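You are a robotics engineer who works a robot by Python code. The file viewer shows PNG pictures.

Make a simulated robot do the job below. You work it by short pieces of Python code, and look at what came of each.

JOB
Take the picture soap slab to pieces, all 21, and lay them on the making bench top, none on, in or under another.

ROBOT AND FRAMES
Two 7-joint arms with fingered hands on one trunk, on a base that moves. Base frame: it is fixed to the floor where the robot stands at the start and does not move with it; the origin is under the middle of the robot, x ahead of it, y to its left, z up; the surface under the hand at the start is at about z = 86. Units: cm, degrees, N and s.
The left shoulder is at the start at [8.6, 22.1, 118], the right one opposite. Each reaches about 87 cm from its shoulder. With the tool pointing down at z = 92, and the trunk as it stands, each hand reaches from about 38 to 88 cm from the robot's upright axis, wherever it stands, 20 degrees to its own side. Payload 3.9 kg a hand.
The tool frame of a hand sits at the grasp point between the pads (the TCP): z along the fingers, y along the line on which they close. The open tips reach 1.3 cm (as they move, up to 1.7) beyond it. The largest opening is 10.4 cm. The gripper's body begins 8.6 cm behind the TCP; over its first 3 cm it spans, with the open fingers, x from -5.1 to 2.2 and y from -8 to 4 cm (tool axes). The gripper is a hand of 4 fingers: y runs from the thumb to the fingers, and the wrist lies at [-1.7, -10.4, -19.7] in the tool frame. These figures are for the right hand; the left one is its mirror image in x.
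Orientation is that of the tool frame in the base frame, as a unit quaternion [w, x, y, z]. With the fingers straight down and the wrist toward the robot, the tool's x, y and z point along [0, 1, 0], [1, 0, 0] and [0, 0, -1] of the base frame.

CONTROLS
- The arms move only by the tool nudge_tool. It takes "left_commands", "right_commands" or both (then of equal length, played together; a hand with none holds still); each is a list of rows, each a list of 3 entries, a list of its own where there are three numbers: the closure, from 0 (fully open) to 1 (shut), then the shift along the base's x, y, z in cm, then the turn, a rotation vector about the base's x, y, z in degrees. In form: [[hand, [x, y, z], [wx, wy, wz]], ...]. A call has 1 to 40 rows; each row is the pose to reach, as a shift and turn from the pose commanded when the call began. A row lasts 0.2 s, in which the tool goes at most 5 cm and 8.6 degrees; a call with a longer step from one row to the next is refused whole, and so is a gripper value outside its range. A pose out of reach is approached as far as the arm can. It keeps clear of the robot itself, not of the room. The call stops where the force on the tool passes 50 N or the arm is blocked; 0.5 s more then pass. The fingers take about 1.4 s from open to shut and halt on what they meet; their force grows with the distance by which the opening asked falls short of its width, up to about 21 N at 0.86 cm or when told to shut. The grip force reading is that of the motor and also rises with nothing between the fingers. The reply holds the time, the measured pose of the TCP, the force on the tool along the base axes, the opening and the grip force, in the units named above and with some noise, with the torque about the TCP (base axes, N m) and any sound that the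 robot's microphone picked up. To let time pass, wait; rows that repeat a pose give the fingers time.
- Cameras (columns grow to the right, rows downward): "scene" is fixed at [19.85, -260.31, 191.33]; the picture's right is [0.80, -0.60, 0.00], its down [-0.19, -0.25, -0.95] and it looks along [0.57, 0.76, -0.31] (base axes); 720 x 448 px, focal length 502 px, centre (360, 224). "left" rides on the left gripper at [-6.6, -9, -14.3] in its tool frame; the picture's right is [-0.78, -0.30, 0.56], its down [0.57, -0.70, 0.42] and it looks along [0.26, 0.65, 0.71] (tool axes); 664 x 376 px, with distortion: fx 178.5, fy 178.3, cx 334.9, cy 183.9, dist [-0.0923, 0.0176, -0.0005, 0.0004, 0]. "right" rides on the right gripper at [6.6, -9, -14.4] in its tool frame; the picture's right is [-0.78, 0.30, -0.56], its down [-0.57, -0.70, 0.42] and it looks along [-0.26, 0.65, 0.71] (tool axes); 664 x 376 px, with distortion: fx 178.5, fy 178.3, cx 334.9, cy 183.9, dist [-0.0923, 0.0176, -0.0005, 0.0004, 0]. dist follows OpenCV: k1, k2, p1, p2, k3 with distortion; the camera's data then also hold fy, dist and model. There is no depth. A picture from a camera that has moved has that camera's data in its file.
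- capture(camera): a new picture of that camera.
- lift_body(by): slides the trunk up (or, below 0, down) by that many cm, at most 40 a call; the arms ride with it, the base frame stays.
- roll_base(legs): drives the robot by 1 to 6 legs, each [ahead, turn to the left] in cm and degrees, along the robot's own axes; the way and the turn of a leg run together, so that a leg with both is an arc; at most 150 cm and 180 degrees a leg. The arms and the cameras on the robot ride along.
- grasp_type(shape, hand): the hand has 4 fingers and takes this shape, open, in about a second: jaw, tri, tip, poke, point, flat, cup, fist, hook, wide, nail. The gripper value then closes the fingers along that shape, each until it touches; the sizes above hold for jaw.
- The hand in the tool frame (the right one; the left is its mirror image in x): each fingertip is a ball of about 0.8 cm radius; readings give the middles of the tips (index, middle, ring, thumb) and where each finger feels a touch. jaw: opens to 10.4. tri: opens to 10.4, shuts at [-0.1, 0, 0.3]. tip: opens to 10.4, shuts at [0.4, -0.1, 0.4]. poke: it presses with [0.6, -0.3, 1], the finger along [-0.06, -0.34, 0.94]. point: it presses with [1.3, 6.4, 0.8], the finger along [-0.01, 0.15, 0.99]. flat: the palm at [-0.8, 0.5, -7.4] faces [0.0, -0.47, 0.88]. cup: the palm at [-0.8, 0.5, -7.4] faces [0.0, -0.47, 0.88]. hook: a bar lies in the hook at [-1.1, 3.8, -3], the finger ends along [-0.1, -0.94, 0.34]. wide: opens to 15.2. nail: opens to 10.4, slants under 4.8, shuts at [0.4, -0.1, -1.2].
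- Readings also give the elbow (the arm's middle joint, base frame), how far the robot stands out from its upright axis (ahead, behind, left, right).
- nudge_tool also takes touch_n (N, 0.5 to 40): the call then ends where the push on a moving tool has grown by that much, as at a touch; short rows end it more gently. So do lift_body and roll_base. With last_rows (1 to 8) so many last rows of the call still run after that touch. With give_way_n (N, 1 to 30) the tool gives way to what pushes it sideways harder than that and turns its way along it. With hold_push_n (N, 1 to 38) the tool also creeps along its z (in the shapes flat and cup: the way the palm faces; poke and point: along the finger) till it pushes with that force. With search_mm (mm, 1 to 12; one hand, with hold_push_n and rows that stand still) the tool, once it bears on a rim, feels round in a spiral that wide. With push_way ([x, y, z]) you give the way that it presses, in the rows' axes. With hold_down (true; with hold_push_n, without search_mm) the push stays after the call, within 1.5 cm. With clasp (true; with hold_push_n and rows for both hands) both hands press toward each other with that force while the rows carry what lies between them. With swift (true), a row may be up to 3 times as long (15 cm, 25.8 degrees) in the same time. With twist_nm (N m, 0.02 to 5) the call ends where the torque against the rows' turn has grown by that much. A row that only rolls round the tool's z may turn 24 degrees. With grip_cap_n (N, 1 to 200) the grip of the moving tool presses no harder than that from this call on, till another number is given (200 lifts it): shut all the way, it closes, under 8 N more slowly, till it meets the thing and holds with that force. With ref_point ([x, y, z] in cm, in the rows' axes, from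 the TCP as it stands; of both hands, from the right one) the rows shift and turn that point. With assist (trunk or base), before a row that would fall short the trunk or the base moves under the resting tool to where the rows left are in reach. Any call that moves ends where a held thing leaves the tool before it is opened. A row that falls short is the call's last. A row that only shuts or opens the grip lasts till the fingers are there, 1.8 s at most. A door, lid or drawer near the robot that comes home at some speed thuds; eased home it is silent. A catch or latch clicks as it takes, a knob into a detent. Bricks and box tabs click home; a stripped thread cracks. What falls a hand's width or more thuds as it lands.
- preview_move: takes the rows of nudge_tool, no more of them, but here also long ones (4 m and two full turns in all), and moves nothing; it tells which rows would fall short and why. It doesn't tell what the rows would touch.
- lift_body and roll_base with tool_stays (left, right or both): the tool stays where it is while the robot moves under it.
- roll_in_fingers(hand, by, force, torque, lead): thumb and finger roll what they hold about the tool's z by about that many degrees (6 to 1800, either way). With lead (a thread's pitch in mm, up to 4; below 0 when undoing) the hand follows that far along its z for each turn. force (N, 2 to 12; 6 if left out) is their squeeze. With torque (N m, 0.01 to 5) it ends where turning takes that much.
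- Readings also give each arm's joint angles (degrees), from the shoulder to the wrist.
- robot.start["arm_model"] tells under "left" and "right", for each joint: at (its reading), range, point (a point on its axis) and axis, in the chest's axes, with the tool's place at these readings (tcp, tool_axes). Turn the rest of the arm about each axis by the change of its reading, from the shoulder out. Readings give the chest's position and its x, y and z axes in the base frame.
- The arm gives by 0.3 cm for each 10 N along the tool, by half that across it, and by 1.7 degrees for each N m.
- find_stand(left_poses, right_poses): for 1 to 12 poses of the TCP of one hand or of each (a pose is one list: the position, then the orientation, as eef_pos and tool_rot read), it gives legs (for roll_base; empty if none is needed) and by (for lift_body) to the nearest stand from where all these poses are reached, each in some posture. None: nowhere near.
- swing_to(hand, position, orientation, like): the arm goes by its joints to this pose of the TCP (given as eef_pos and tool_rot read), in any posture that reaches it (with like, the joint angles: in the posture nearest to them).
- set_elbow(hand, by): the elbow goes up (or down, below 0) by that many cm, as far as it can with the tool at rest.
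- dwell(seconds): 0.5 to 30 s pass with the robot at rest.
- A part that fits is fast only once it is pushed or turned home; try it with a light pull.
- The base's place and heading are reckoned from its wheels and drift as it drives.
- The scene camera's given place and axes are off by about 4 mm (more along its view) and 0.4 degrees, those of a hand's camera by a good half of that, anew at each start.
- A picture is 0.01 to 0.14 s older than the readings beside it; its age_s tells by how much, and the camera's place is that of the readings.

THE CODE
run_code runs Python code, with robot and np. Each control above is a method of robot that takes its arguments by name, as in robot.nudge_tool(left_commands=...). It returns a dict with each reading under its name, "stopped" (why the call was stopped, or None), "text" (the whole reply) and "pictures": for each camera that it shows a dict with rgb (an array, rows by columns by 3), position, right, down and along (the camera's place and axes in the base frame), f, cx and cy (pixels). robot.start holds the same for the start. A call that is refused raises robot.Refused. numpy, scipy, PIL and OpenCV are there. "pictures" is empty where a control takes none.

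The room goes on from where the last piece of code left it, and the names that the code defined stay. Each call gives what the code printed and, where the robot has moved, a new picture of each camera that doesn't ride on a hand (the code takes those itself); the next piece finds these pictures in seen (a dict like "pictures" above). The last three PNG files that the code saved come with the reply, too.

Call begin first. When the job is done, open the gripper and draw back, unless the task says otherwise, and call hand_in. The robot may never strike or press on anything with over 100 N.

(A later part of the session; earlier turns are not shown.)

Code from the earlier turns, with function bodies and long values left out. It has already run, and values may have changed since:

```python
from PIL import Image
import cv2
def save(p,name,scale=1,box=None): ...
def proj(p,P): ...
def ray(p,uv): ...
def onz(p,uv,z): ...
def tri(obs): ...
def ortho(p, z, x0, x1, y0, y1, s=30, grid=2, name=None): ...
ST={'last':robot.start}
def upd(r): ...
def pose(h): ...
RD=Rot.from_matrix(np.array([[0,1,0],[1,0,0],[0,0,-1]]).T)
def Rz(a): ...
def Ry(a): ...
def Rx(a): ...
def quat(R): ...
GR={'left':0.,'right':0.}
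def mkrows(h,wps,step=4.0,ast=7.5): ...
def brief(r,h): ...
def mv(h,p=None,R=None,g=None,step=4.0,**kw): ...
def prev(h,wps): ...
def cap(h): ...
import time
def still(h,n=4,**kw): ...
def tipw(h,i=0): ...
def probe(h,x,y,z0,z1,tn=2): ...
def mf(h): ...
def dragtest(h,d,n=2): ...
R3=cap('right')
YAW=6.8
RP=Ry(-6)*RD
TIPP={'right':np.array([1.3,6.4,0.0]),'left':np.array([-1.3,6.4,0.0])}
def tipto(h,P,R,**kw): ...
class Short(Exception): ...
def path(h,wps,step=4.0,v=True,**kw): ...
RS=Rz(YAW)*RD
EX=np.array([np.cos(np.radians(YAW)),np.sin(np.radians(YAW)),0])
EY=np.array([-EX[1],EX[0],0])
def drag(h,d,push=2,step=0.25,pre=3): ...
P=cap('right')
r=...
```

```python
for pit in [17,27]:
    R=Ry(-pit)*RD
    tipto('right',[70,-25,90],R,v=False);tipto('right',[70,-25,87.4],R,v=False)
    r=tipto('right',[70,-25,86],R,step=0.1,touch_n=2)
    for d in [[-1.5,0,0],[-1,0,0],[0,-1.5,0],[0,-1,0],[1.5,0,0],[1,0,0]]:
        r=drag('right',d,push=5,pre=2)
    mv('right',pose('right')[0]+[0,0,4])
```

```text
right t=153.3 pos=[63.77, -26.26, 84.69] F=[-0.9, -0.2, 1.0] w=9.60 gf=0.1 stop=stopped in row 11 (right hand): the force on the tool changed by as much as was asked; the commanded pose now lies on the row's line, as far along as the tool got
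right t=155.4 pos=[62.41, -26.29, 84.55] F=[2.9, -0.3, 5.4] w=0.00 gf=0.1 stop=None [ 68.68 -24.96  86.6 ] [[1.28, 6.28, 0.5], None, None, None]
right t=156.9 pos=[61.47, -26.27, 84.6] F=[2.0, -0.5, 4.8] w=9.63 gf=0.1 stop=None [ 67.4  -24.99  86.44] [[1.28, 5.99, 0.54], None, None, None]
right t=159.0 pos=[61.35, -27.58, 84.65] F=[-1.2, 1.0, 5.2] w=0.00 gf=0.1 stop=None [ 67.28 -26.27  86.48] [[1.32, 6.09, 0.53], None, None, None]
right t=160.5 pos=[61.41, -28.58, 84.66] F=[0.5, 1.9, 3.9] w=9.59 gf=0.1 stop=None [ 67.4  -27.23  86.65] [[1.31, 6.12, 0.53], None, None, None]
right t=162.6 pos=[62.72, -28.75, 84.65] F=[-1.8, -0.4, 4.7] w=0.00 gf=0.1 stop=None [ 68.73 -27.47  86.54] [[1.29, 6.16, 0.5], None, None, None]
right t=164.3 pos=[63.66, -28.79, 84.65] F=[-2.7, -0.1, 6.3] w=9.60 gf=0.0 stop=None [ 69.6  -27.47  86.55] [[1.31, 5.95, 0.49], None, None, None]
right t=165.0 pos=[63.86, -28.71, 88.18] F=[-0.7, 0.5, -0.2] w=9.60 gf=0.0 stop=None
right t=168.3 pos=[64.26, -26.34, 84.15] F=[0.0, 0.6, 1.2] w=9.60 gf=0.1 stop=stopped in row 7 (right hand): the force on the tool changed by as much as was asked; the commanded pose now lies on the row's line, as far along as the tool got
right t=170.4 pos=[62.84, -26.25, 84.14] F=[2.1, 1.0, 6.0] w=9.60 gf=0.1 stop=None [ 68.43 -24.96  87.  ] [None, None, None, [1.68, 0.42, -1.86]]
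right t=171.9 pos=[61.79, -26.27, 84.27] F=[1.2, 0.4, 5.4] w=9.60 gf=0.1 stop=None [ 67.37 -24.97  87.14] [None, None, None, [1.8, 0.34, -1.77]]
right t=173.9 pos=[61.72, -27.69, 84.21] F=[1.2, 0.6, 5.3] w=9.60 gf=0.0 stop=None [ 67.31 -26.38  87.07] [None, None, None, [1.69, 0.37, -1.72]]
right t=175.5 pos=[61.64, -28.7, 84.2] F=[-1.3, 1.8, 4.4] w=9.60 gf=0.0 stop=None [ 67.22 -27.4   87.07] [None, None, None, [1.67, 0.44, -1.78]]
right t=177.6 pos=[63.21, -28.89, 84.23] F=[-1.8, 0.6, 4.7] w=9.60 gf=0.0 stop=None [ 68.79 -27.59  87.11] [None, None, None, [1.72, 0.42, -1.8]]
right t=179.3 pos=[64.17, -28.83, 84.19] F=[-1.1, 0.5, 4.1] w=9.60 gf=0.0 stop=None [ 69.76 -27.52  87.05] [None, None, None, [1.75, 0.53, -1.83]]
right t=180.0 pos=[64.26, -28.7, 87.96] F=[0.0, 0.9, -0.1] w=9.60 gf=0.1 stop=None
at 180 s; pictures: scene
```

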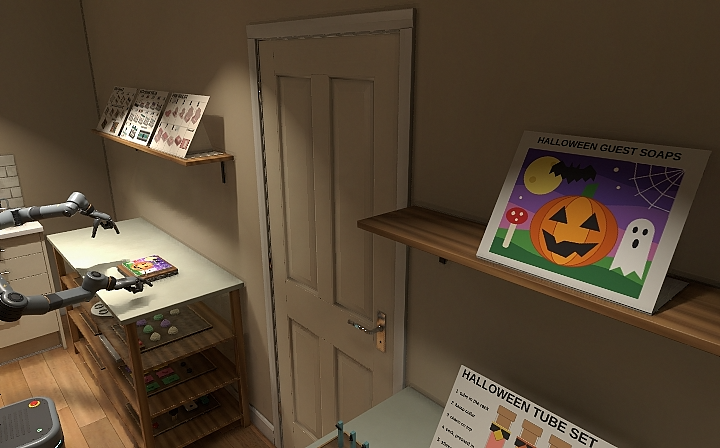

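```python
mv('right',[66,-25,93],RD)
r=upd(robot.grasp_type(shape='nail',hand='right'));print(r['right_fingertips'],r['right_grip_width'])
for g in [0.4,0.5,0.55,0.6,0.65,0.7]:
    mv('right',[66,-25,88.2],RD,g=g,v=False);r=still('right',3)
    print(g,r['right_grip_width'],r['right_fingertips'][0],r['right_fingertips'][3])
    r=mv('right',[66,-25,85],step=0.1,touch_n=2,v=False)
    r=upd(robot.nudge_tool(right_commands=[[g,[0,0,0],[0,0,0]]]*4,hold_push_n=4))
    print('   ',pose('right')[0],r['right_grip_width'],r['right_fingertips'][0],r['right_fingertips'][3],r.get('right_touch'))
    if g==0.55: save(cap('right'),'r.png',7,(270,160,400,280))
    mv('right',[66,-25,88.2],v=False)
```

```text
right t=181.2 pos=[65.94, -25.13, 92.98] F=[0.8, 0.8, -0.2] w=9.60 gf=0.1 stop=None
[[1.17, 5.89, 0.36], [-1.12, -0.41, -4.66], [-3.01, -0.78, -5.45], [0.22, -5.53, 0.33]] 9.19
0.4 6.19 [0.97, 3.82, -0.23] [0.01, -4.01, -0.3]
    [ 65.92 -24.84  86.66] 6.19 [0.97, 3.82, -0.23] [-0.02, -3.98, -0.41] [None, None, None, [0.44, -4.01, 0.71]]
0.5 5.16 [1.01, 3.35, -0.9] [0.01, -3.42, -1.1]
    [ 66.08 -24.99  85.91] 5.2 [1.05, 3.22, -0.94] [0.01, -3.42, -1.1] [[1.38, 2.91, -0.05], None, None, None]
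0.55 4.6 [0.98, 2.97, -1.17] [0.06, -3.27, -1.29]
    [ 66.1  -24.83  85.5 ] 4.63 [0.98, 2.97, -1.17] [0.06, -3.27, -1.29] [[1.43, 2.46, -0.39], None, None, None]
0.6 4.15 [1.05, 2.67, -1.08] [0.03, -3.07, -1.32]
    [ 66.13 -24.92  85.54] 4.17 [1.05, 2.67, -1.08] [0.03, -3.07, -1.32] [[1.37, 2.28, -0.33], None, None, [0.64, -2.33, -0.42]]
0.65 3.67 [0.9, 2.47, -1.19] [0.02, -2.71, -1.24]
    [ 65.98 -25.02  85.49] 3.67 [0.9, 2.47, -1.19] [0.02, -2.71, -1.24] [[1.25, 1.95, -0.41], None, None, None]
0.7 3.11 [0.85, 2.16, -1.23] [0.14, -2.36, -1.3]
    [ 66.06 -25.07  85.48] 3.15 [0.85, 2.16, -1.23] [0.14, -2.36, -1.3] [[1.31, 1.75, -0.47], None, None, [0.35, -1.99, -0.52]]
at 236 s; pictures: scene, r.png
```

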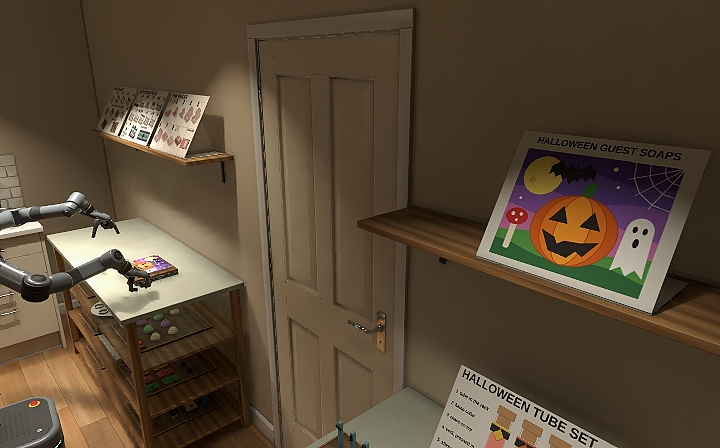

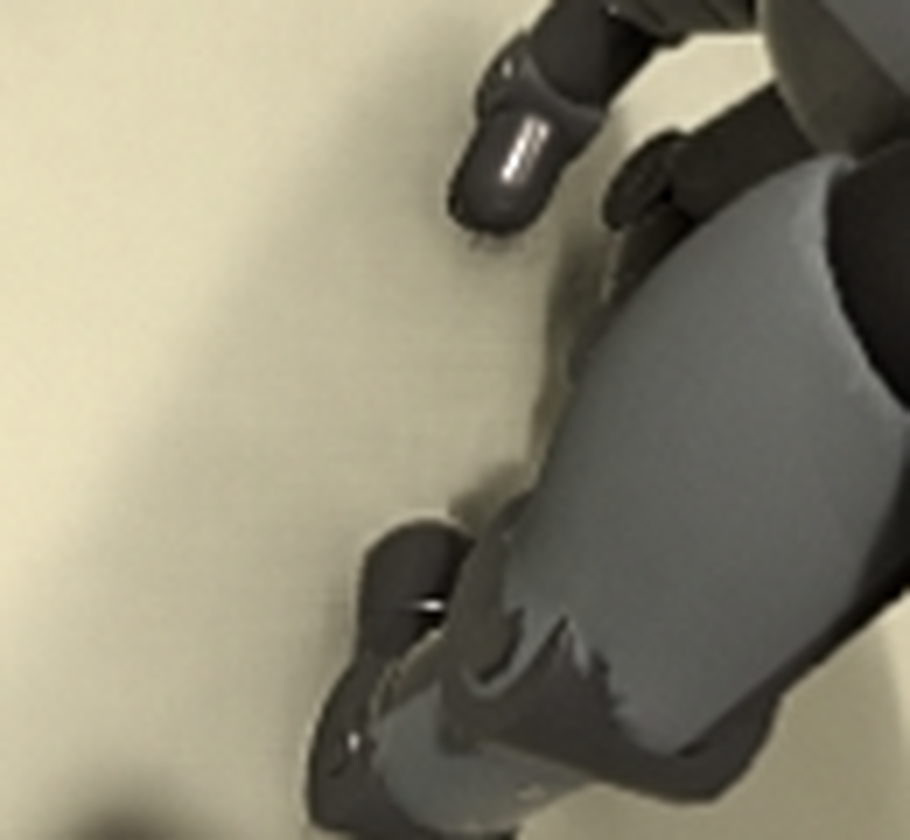

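```python
ZT=90.58
def topdrag(h,xy,d,push=2.5,R=None,zt=None):
    R=R or RP; zt=zt or ZT
    if ST['last'][h+'_shape']!='point':
        upd(robot.grasp_type(shape='point',hand=h));GR[h]=0
    o=R.apply(TIPP[h]);p=pose(h)[0]
    path(h,[([p[0],p[1],max(p[2],zt+2.3)],),(np.array([xy[0],xy[1],zt+3.2])-o,R),(np.array([xy[0],xy[1],zt+1.2])-o,R,None,1.0),(np.array([xy[0],xy[1],zt+0.62])-o,R,None,0.3)],v=False)
    r=drag(h,d,push=push,pre=4)
    mv(h,pose(h)[0]+[0,0,2.5],v=False)
mv('right',[66,-25,95],RD,g=0)
topdrag('right',[74.0,-8.8],0.9*EX)
topdrag('right',[69.9,-9.0],-0.9*EX)
mv('right',[80,-16,94],RD)
P=cap('right');print(P['position']);ortho(P,ZT,64,80,-16,0,60,1,'o3.png');save(P,'rz.png',4,(60,100,360,340))
```

```text
right t=237.3 pos=[65.96, -25.11, 94.98] F=[0.3, -0.1, -0.4] w=9.13 gf=0.0 stop=None
right t=243.2 pos=[68.52, -9.93, 90.53] F=[-1.9, -0.3, 2.8] w=9.61 gf=0.0 stop=None [74.52 -8.79 91.16] [[1.24, 5.9, 0.65], None, None, None]
right t=247.7 pos=[62.73, -10.55, 90.47] F=[0.9, 0.6, 2.7] w=0.00 gf=0.1 stop=None [69.06 -9.18 91.25] [[1.31, 6.26, 0.52], None, None, None]
right t=249.9 pos=[80.03, -15.92, 93.85] F=[0.9, 1.0, -0.3] w=0.00 gf=0.0 stop=None
[ 71.11  -9.14 108.19]
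at 250 s; pictures: scene, o3.png, rz.png
```

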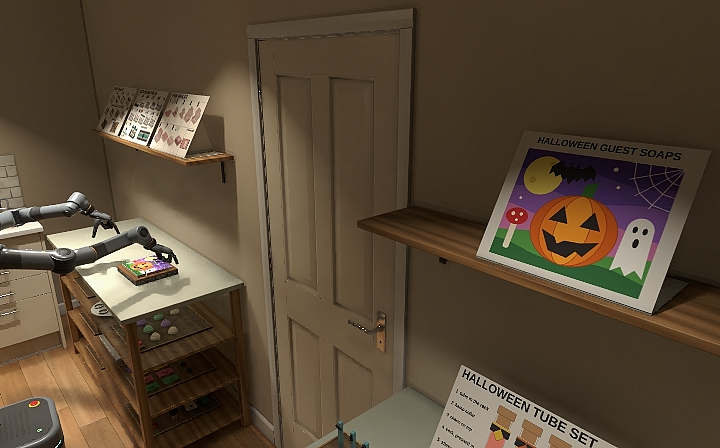

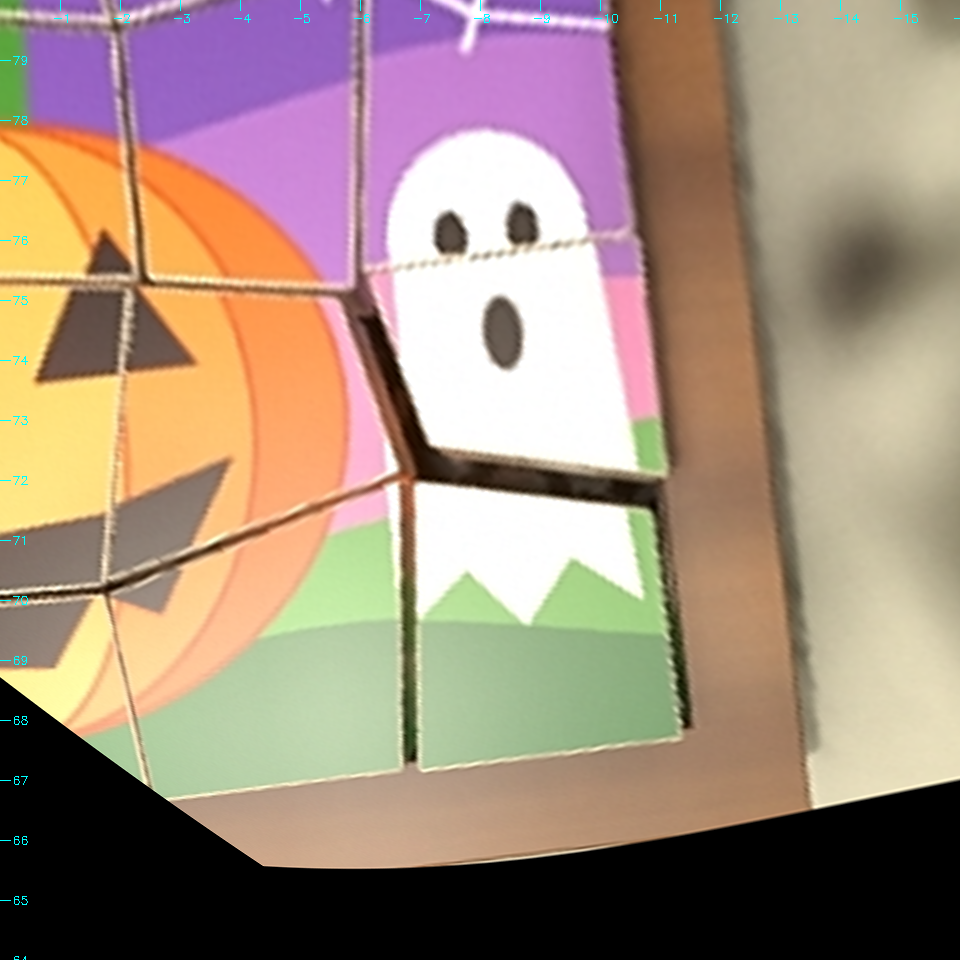

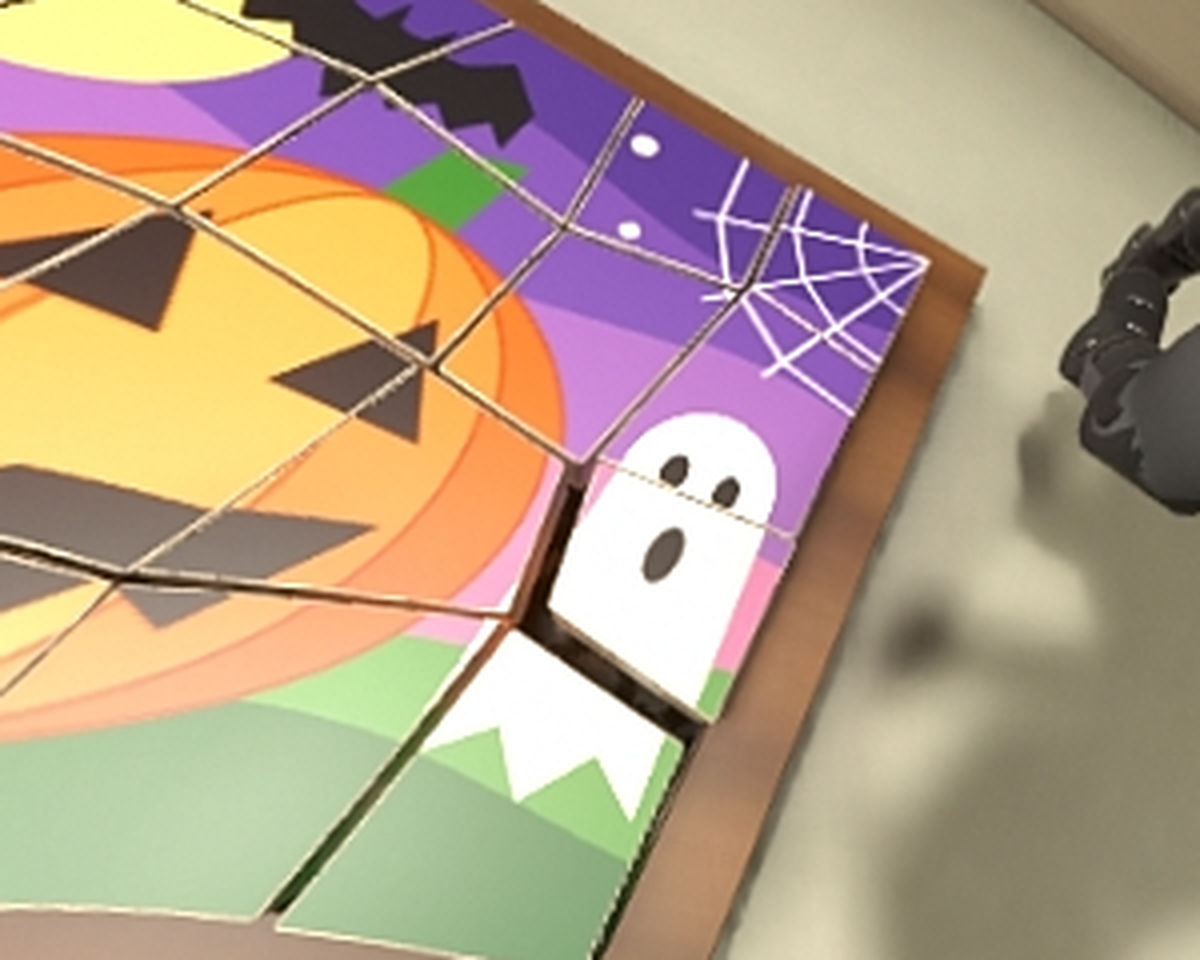

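```python
mv('right',[70,-10,95],RD)
r=upd(robot.grasp_type(shape='nail',hand='right'));GR['right']=0
RN=Rz(-11)*Ry(-9)*RD
mv('right',[70,-10,94],RN,g=0.52);r=still('right',4)
print(r['right_grip_width'],r['right_fingertips'])
NI=np.array(r['right_fingertips'][0])+[0,-0.42,0.82]
tgt=np.array([72.15,-9.25,ZT+0.5])
mv('right',tgt-RN.apply(NI),RN,step=1)
def overlay(h,name,box=(250,130,400,290),sc=6,pts=()):
    P=cap(h);im=Image.fromarray(P['rgb']).crop(box);im=np.array(im.resize((im.width*sc,im.height*sc),Image.LANCZOS))
    for X in [tipw(h,0),tipw(h,3)]+list(pts):
        u=(proj(P,X)+0.5-np.array(box[:2]))*sc;cv2.circle(im,(int(u[0]),int(u[1])),3,(0,255,255),-1)
    Image.fromarray(im).save(name);return P
p,R=pose('right')
P=overlay('right','r.png',pts=[p+R.apply(NI),[71.55,-10.9,ZT],[72.0,-6.95,ZT],[67.15,-7,ZT],[67.7,-11.35,ZT]])
print(tipw('right',0),tipw('right',3),p+R.apply(NI))
```

```text
right t=250.9 pos=[70.08, -10.07, 94.95] F=[-0.8, 0.0, 0.2] w=0.00 gf=0.0 stop=None
right t=252.8 pos=[70.01, -9.9, 93.93] F=[-0.2, -0.4, 0.2] w=5.87 gf=3.2 stop=None
4.48 [[1.02, 2.84, -1.28], [-1.09, -0.48, -4.7], [-2.96, -0.72, -5.51], [0.02, -3.02, -1.13]]
right t=255.6 pos=[69.71, -9.77, 90.3] F=[-0.6, 0.1, -0.5] w=5.01 gf=0.1 stop=None
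[72.86962476 -9.30544351 91.90921056] [66.1949382  -9.04751472 90.94935013] [72.17823037 -9.21109866 91.13896849]
at 256 s; pictures: scene, r.png
```

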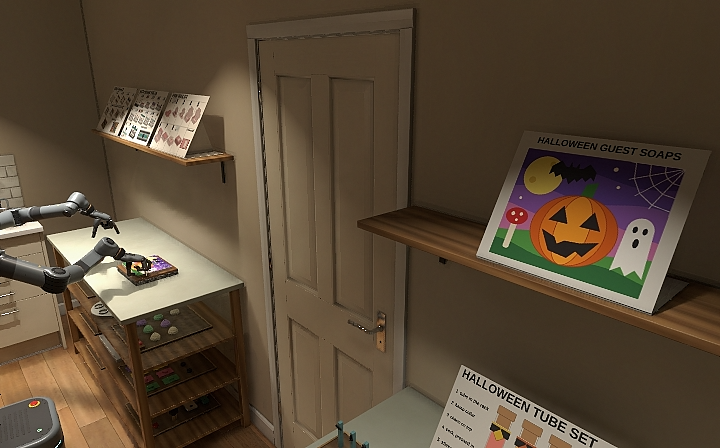

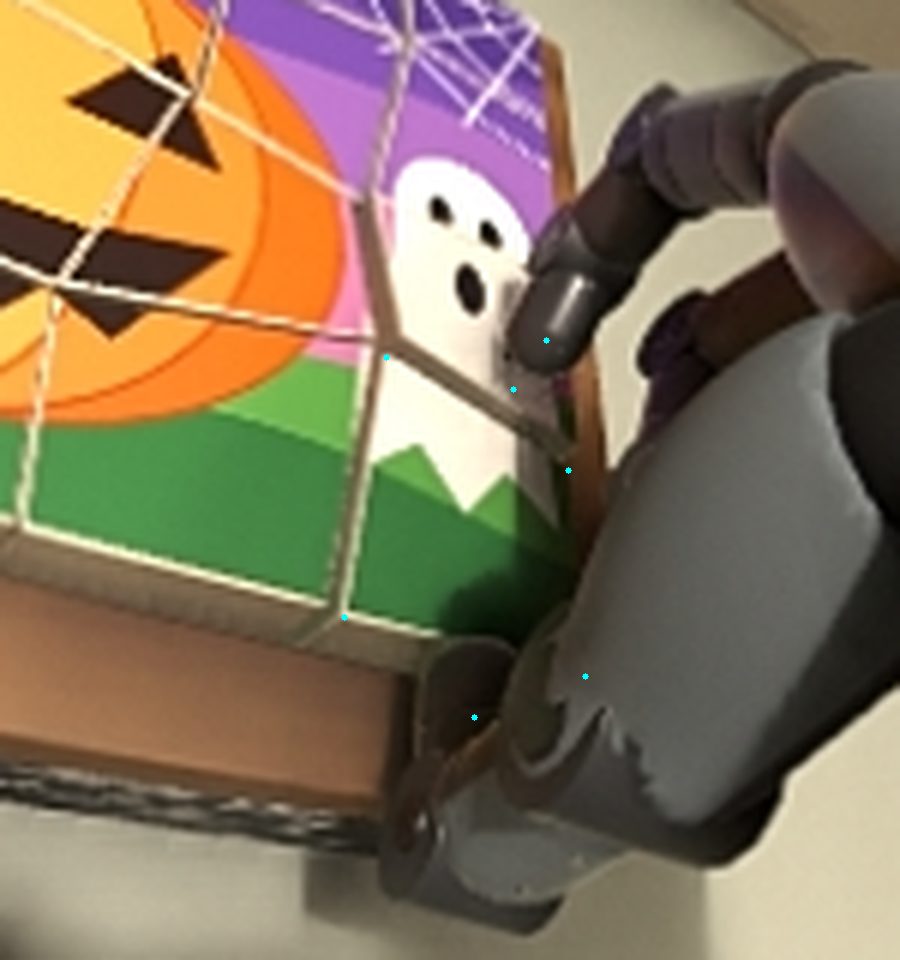

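```python
def fing(h):
    r=ST['last'];p,R=pose(h)
    t=r.get(h+'_touch') or [None]*4
    print('   I',tipw(h,0).round(2),'T',tipw(h,3).round(2),'touch',[None if x is None else (p+R.apply(x)).round(2).tolist() for x in t],'w',r[h+'_grip_width'],'gf',r[h+'_grip_force'],'F',mf(h))
r=mv('right',pose('right')[0]+[-0.15,0,-1.3],step=0.1,touch_n=1.5);fing('right')
r=upd(robot.nudge_tool(right_commands=[[0.52,[0,0,0],[0,0,0]]]*4,hold_push_n=2.5,push_way=[0,0,-1]));fing('right')
overlay('right','r.png')
r=upd(robot.nudge_tool(right_commands=[[0.72,[0,0,0],[0,0,0]]]*8,hold_push_n=2.5,push_way=[0,0,-1],grip_cap_n=6));GR['right']=0.72;fing('right')
_=overlay('right','r2.png')
```

```text
right t=257.6 pos=[69.56, -9.9, 89.94] F=[0.5, -1.5, 1.1] w=5.01 gf=0.1 stop=stopped in row 7 (right hand): the force on the tool changed by as much as was asked; the commanded pose now lies on the row's line, as far along as the tool got
   I [72.73 -9.44 91.54] T [66.05 -9.19 90.61] touch [[72.56, -9.03, 90.53], None, None, None] w 5.01 gf 0.1 F [ 0.5 -1.5  1.1]
   I [72.7 -9.5 91.5] T [66.04 -9.18 90.61] touch [[72.52, -9.0, 90.53], None, None, None] w 5.0 gf 0.1 F [ 0.01 -0.26  2.29]
   I [72.09 -9.24 91.38] T [66.78 -9.22 90.57] touch [[71.9, -8.97, 90.52], None, None, [67.46, -8.85, 89.99]] w 3.84 gf 5.8 F [-0.04 -0.28  2.85]
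at 262 s; pictures: scene, r.png, r2.png
```

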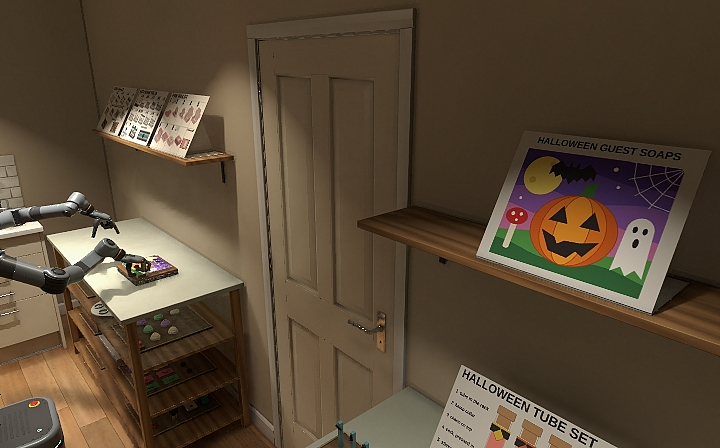

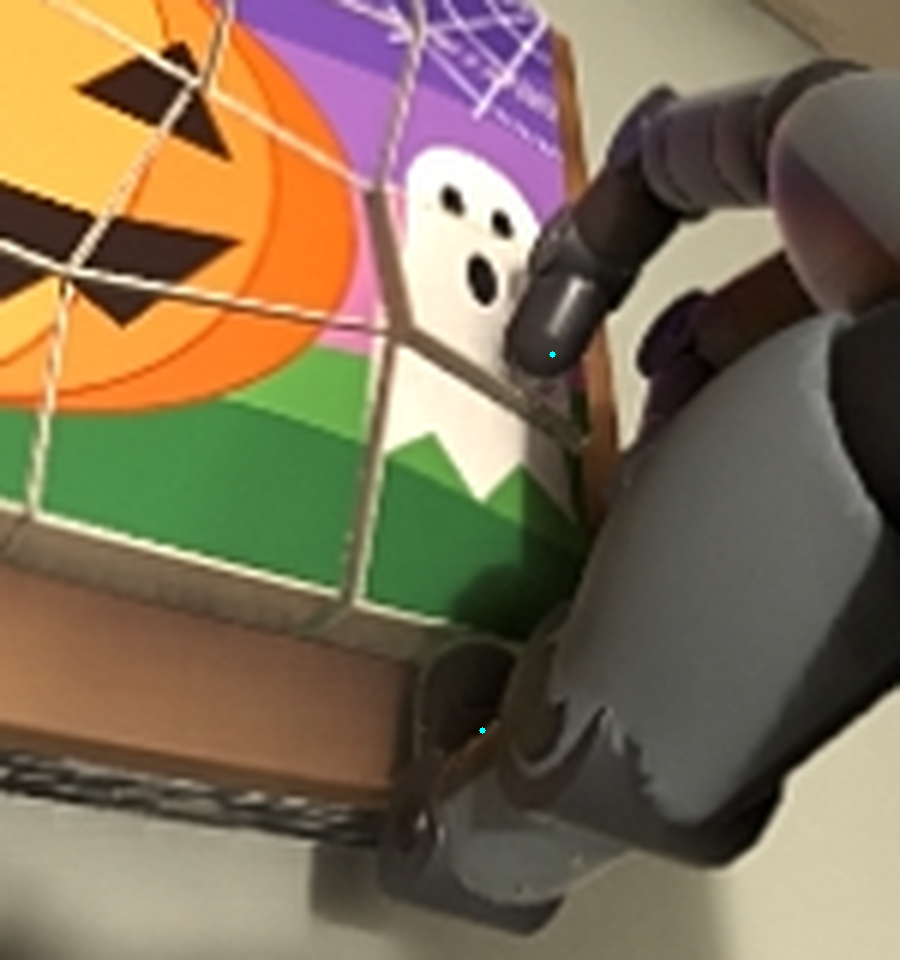

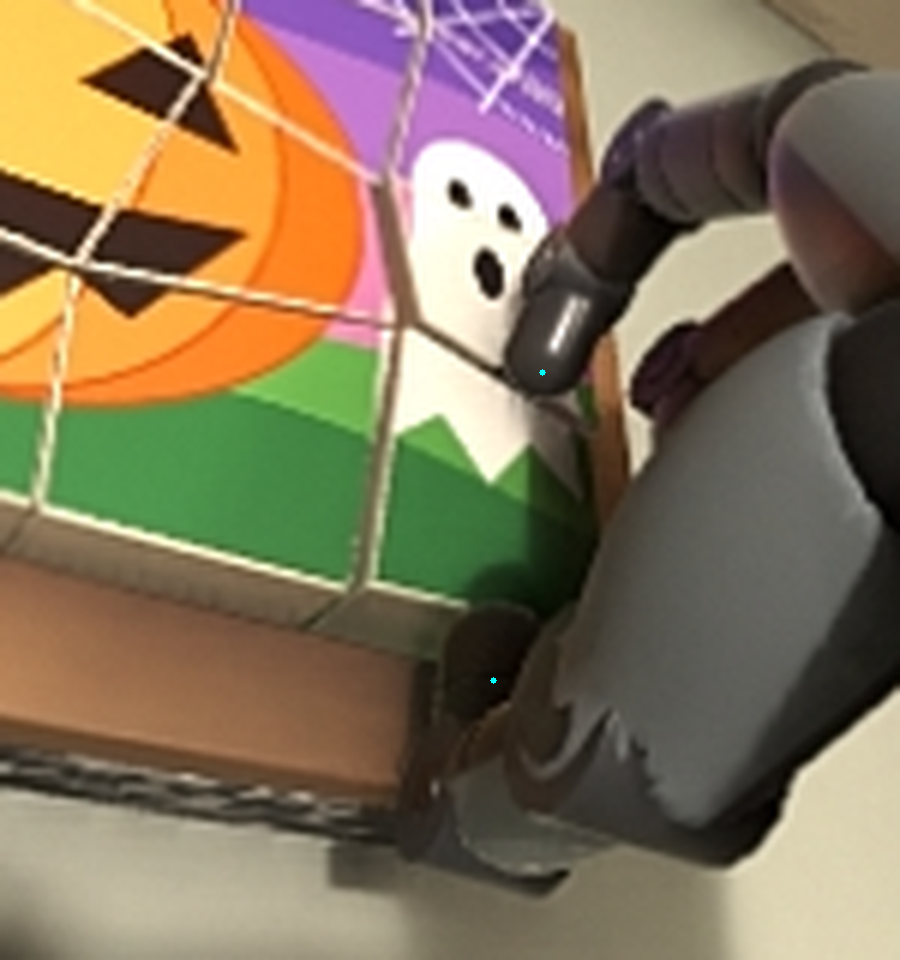

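```python
r=mv('right',pose('right')[0]+[0,0,1.2],step=0.2);r=still('right',3);fing('right')
_=overlay('right','r2.png')
```

```text
right t=263.3 pos=[69.69, -9.76, 90.69] F=[-0.2, 0.1, -1.3] w=3.82 gf=6.1 stop=None
   I [72.33 -9.24 92.39] T [67.01 -9.22 91.59] touch [[72.1, -9.09, 91.53], None, None, [67.68, -8.92, 91.02]] w 3.82 gf 6.3 F [ 0.13  0.24 -0.44]
at 264 s; pictures: scene, r2.png
```

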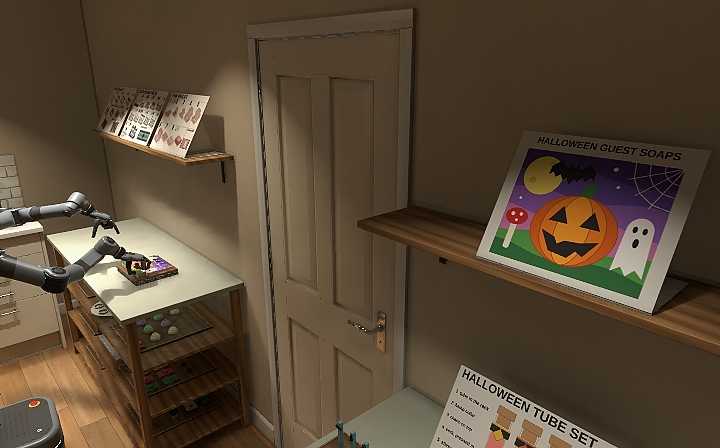

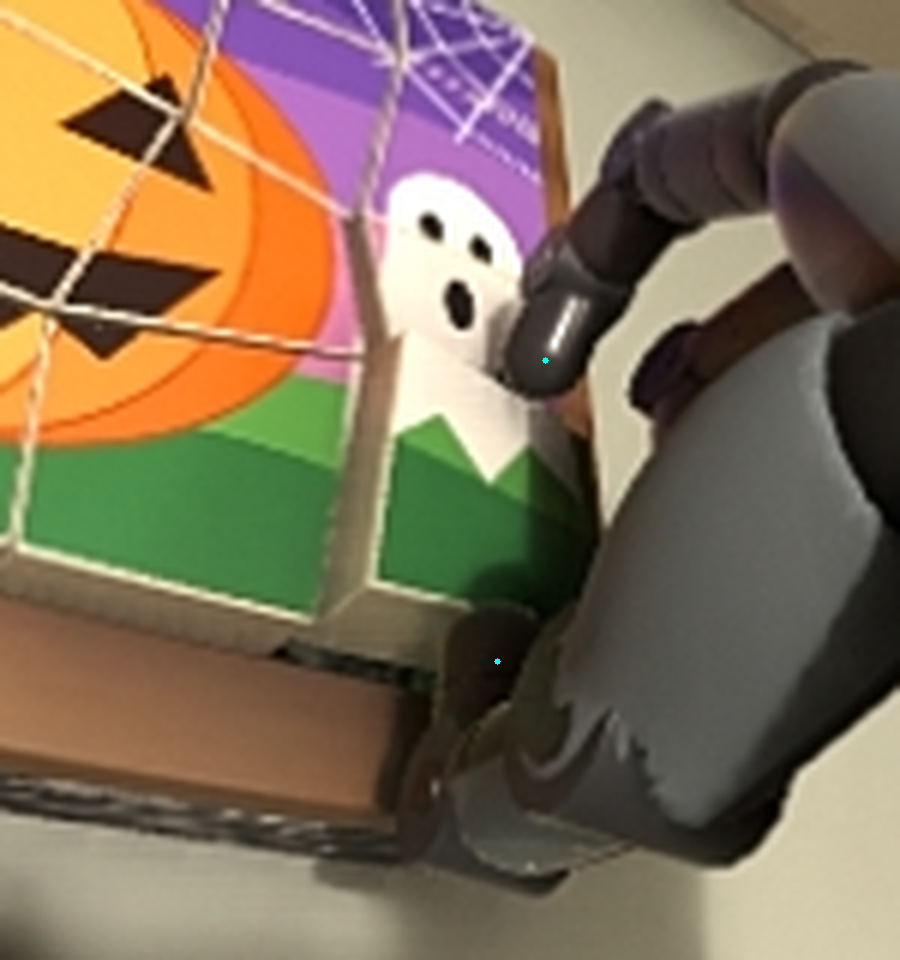

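```python
p=pose('right')[0]
r=path('right',[(p+[0,0,1.6],None,None,0.3),([66,-19,92.2],None,None,1.0),([63,-20,89.5],None,None,1.0),([57,-20.5,88.2],None,None,1.0)]);fing('right')
r=mv('right',[57,-20.5,86.3],step=0.1,touch_n=1.5);r=still('right',3);fing('right');print(pose('right')[0])
_=overlay('right','r2.png')
```

```text
right t=270.3 pos=[56.82, -20.58, 88.26] F=[0.7, -0.3, -1.3] w=3.82 gf=5.7 stop=None
   I [ 59.3  -20.08  89.9 ] T [ 53.98 -20.06  89.1 ] touch [[59.0, -19.8, 88.92], None, None, [54.62, -19.66, 88.52]] w 3.82 gf 5.7 F [ 0.7 -0.3 -1.3]
right t=272.7 pos=[56.95, -20.46, 87.6] F=[0.2, -0.2, 0.8] w=3.86 gf=6.3 stop=stopped in row 10 (right hand): the force on the tool changed by as much as was asked; the commanded pose now lies on the row's line, as far along as the tool got
   I [ 59.44 -19.96  89.23] T [ 54.13 -19.94  88.44] touch [[59.13, -19.67, 88.43], None, None, [54.79, -19.59, 87.82]] w 3.86 gf 5.9 F [-0.08 -0.43  0.33]
[ 56.96 -20.46  87.6 ]
at 273 s; pictures: scene, r2.png
```

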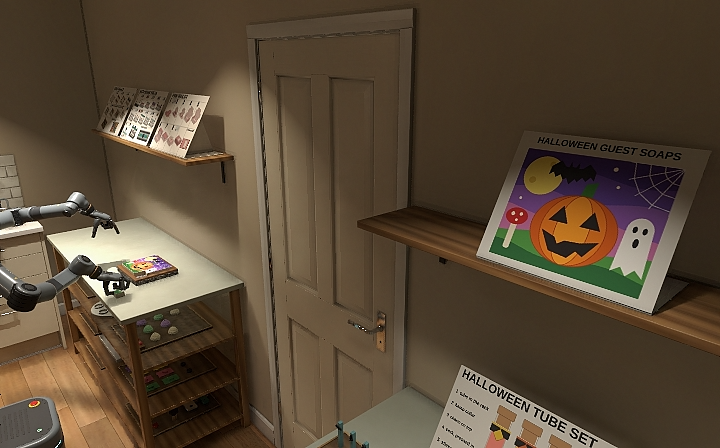

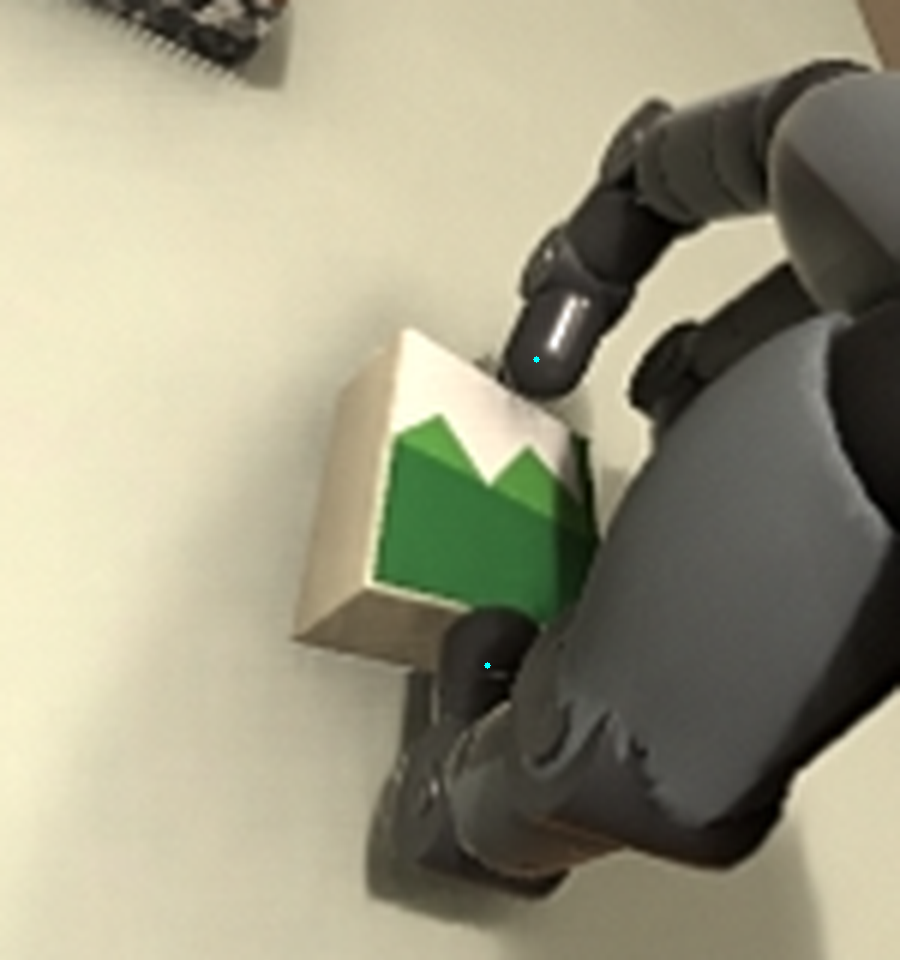

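```python
def grip(h,g,n=5,**kw):
    r=upd(robot.nudge_tool(**{h+'_commands':[[g,[0,0,0],[0,0,0]]]*n},**kw));GR[h]=g;return r
mv('right',pose('right')[0]+[0,0,0.25],g=0.42);grip('right',0.42,4);fing('right')
path('right',[(pose('right')[0]+[0,0,7],None,None,1.5),([76,-14,97],Ry(8)*RD)])
r=upd(robot.grasp_type(shape='point',hand='right'));GR['right']=0
P=cap('right');print(P['position']);ortho(P,ZT,62,88,-16,14,36,2,'o3.png');save(P,'r.png',2)
```

```text
right t=274.1 pos=[56.83, -20.46, 87.83] F=[-0.1, 1.0, -0.4] w=4.10 gf=0.1 stop=None
   I [ 60.56 -20.23  88.74] T [ 52.99 -19.77  87.81] touch [None, None, None, None] w 5.96 gf 0.0 F [ 0.02 -0.17 -0.15]
right t=277.9 pos=[76.06, -14.08, 97.15] F=[-0.4, -0.1, -0.1] w=5.96 gf=0.1 stop=None
[ 69.03  -7.28 112.36]
at 279 s; pictures: scene, o3.png, r.png
```

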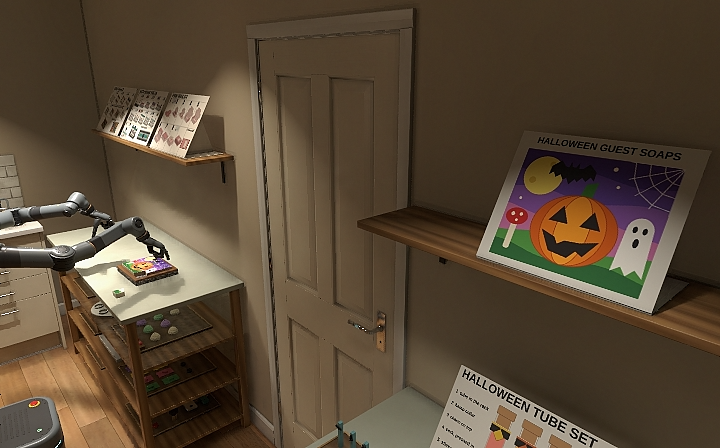

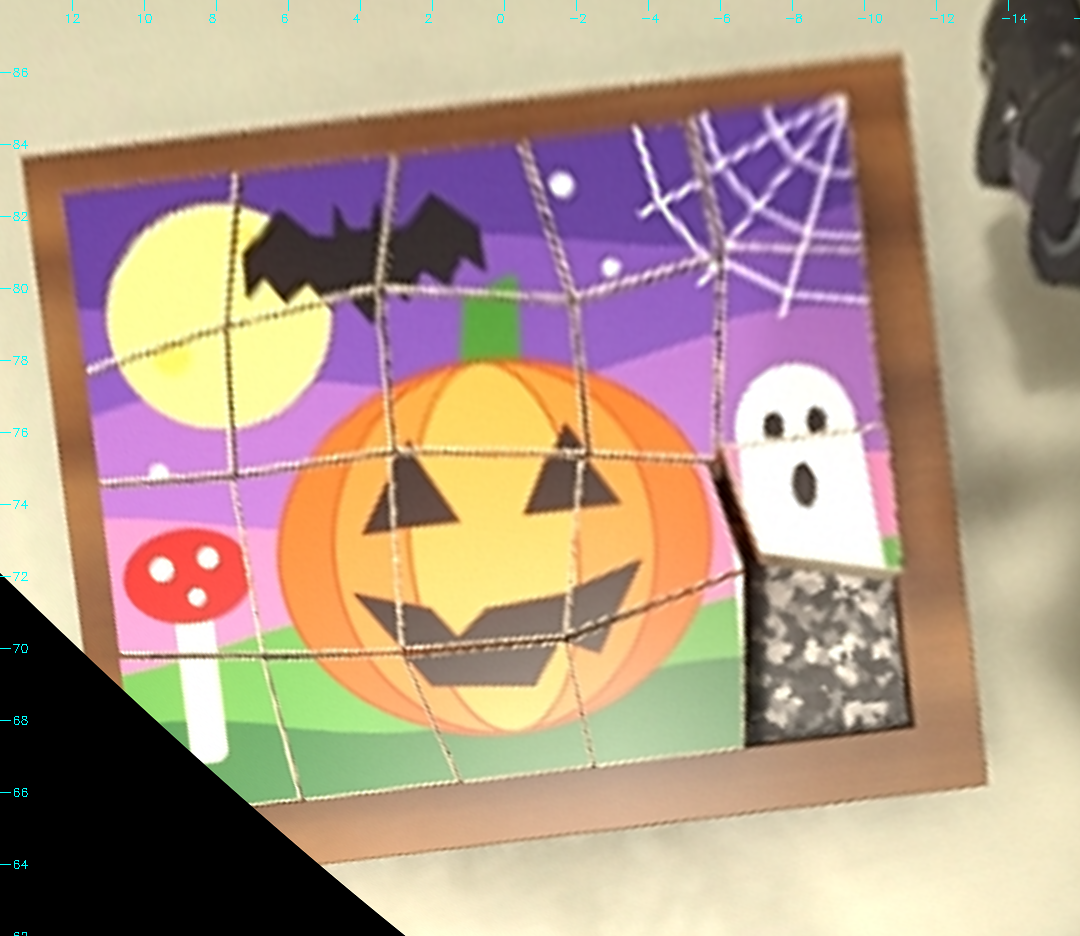

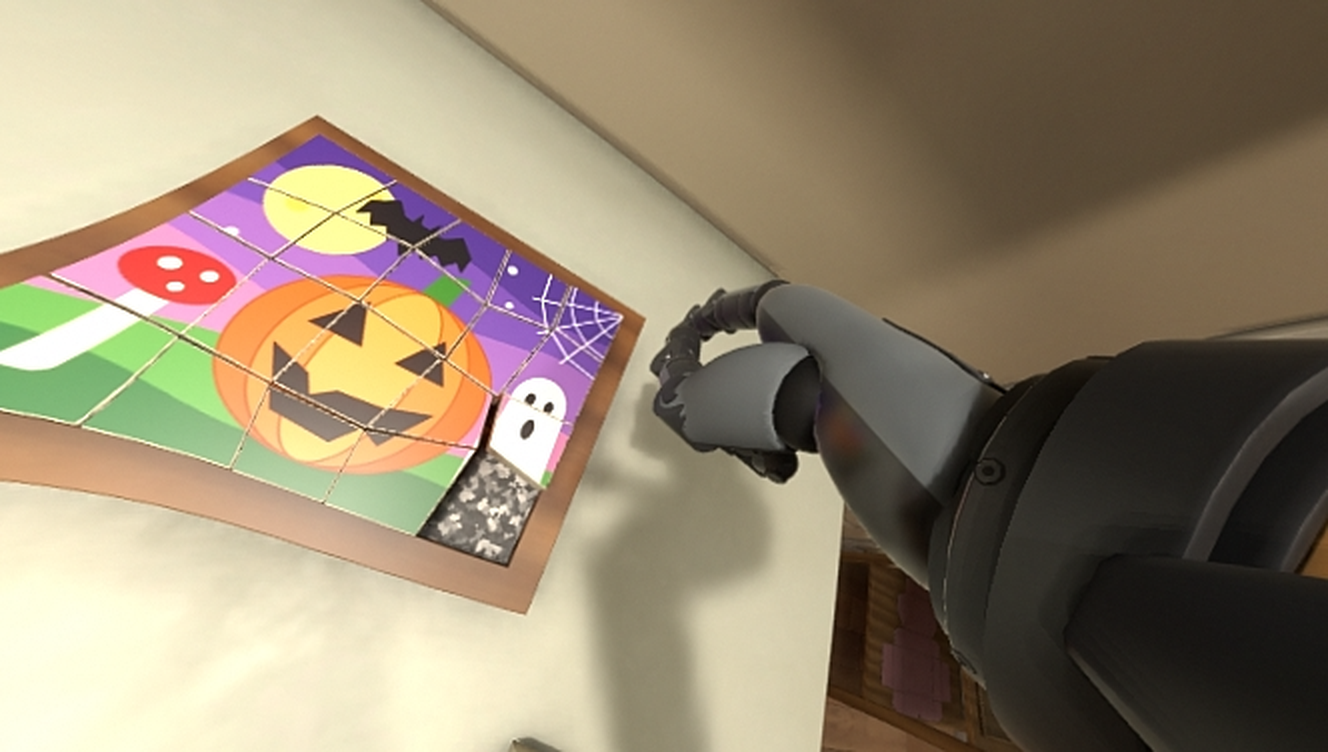

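```python
from scipy.ndimage import map_coordinates,gaussian_filter
Vpx=[[(139,814),(301,800),(462,781),(594,766),(745,747),(912,725)],
[(120,655),(264,657),(403,653),(568,637),(750,570),(900,574)],
[(98,484),(235,474),(393,453),(584,453),(718,455),(878,427)],
[(85,372),(228,326),(380,287),(574,298),(720,257),(862,247)],
[(63,193),(235,173),(393,155),(524,140),(692,115),(845,95)]]
tow=lambda q:np.array([88-q[1]/36,14-q[0]/36])
V=np.array([[tow(q) for q in row] for row in Vpx])
def centroid(poly):
    m=cv2.moments(poly.astype(np.float32));return np.array([m['m10'],m['m01']])/m['m00']
def sample(P,xy,z):
    uv=proj(P,np.concatenate([xy,np.full(xy.shape[:-1]+(1,),z)],-1)).astype(np.float32)
    sh=uv.shape[:-1];uv=uv.reshape(-1,sh[-1],2)
    return cv2.remap(P['rgb'].astype(np.float32),uv[...,0],uv[...,1],cv2.INTER_LINEAR).reshape(sh+(3,))
def sdist(poly,q): return cv2.pointPolygonTest((poly*100).astype(np.float32),(float(q[0]*100),float(q[1]*100)),True)/100
T={};PS={};PREF=P
for i in range(4):
  for j in range(5):
    poly=np.array([V[i,j],V[i,j+1],V[i+1,j+1],V[i+1,j]])
    if (i,j)==(1,4): poly=np.array([tow(q) for q in [(762,554),(902,570),(885,428),(722,447)]])
    c=centroid(poly)
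    g=np.array([c+[a,b] for a in np.arange(-4,4,0.17) for b in np.arange(-4,4,0.17)])
    g=g[[sdist(poly,q)>0.12 for q in g]]
    T[i,j]=dict(poly=poly-c,pts=g-c,col=sample(R3 if (i,j)==(0,0) else PREF,g,ZT));PS[i,j]=np.array([c[0],c[1],0.])
IN=set(T)-{(0,4)};PS[0,4]=np.array([56.9,-19.8,0])
def rot2(a): a=np.radians(a);return np.array([[np.cos(a),-np.sin(a)],[np.sin(a),np.cos(a)]])
def polyw(k): return T[k]['poly']@rot2(PS[k][2]).T+PS[k][:2]
def fit(P,k,rng=1.2,arng=18,z=None,guess=None):
    z=z or ZT;best=np.array(PS[k] if guess is None else guess,float)
    for (r,s,ar,as_,sub) in [(rng,0.2,arng,4.5,3),(0.24,0.06,4.5,1.5,1)]:
        pts=T[k]['pts'][::sub];col=T[k]['col'][::sub];res=[]
        d=np.array([[a,b] for a in np.arange(-r,r+1e-6,s) for b in np.arange(-r,r+1e-6,s)])
        for a in best[2]+np.arange(-ar,ar+1e-6,as_):
            C=sample(P,(pts@rot2(a).T)[None]+(best[:2]+d)[:,None],z)
            gn=np.clip((col.mean(0)+5)/(C.mean(1)+5),0.7,1.6)
            e=np.abs(C*gn[:,None]-col).mean((1,2))+15*np.abs(np.log(gn)-np.log(gn).mean(1,keepdims=True)).sum(1)
            m=e.argmin();res.append((e[m],*(best[:2]+d[m]),a))
        b=min(res);best=np.array(b[1:])
    PS[k]=best;return b[0]
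def show(P,name='o3.png',ks=None,box=(62,88,-16,15),s=30,z=None,marks=()):
    im=ortho(P,z or ZT,*box,s,2)
    px=lambda q:(int((box[3]-q[1])*s),int((box[1]-q[0])*s))
    for k in (IN if ks is None else ks):
        cv2.polylines(im,[np.array([px(q) for q in polyw(k)])],True,(0,255,255),1,cv2.LINE_AA)
    for q in marks: cv2.circle(im,px(q),int(0.8*s),(255,0,0),1,cv2.LINE_AA)
    Image.fromarray(im).save(name)
VIEW={'right':([75,-14,97],Ry(8)*RD),'left':([73,15,97],Ry(8)*RD)}
def look(h,ks=None,**kw):
    p=pose(h)[0];path(h,[([p[0],p[1],max(p[2],94.5)],),VIEW[h]],v=False);still(h,1)
    P=cap(h);out={}
    for k in (sorted(IN) if ks is None else ks):
        o=PS[k].copy();e=fit(P,k,**kw);out[k]=e
        if np.linalg.norm(PS[k][:2]-o[:2])>0.3 or abs(PS[k][2]-o[2])>4 or e>16: print('  fit',k,PS[k].round(2),'d',(PS[k]-o).round(2),'e %.1f'%e)
    return P
def slide(h,k,d,push=2.5,off=(0,0)):
    d=np.array(d,float);topdrag(h,PS[k][:2]+off,[d[0],d[1],0],push);PS[k][:2]+=d[:2]
t0=time.time()
slide('right',(1,4),-3.0*EX)
P=look('right',[k for k in IN if k[1]>=2]);show(P);print(time.time()-t0)
```

```text
right t=285.0 pos=[64.77, -10.54, 90.52] F=[1.2, -0.1, 2.2] w=0.00 gf=0.1 stop=None [71.05 -9.29 91.26] [[1.28, 6.32, 0.6], None, None, None]
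  fit (1, 4) [71.54 -9.07 -1.5 ] d [ 0.34  0.08 -1.5 ] e 4.9
11.394484758377075
at 287 s; pictures: scene, o3.png
```

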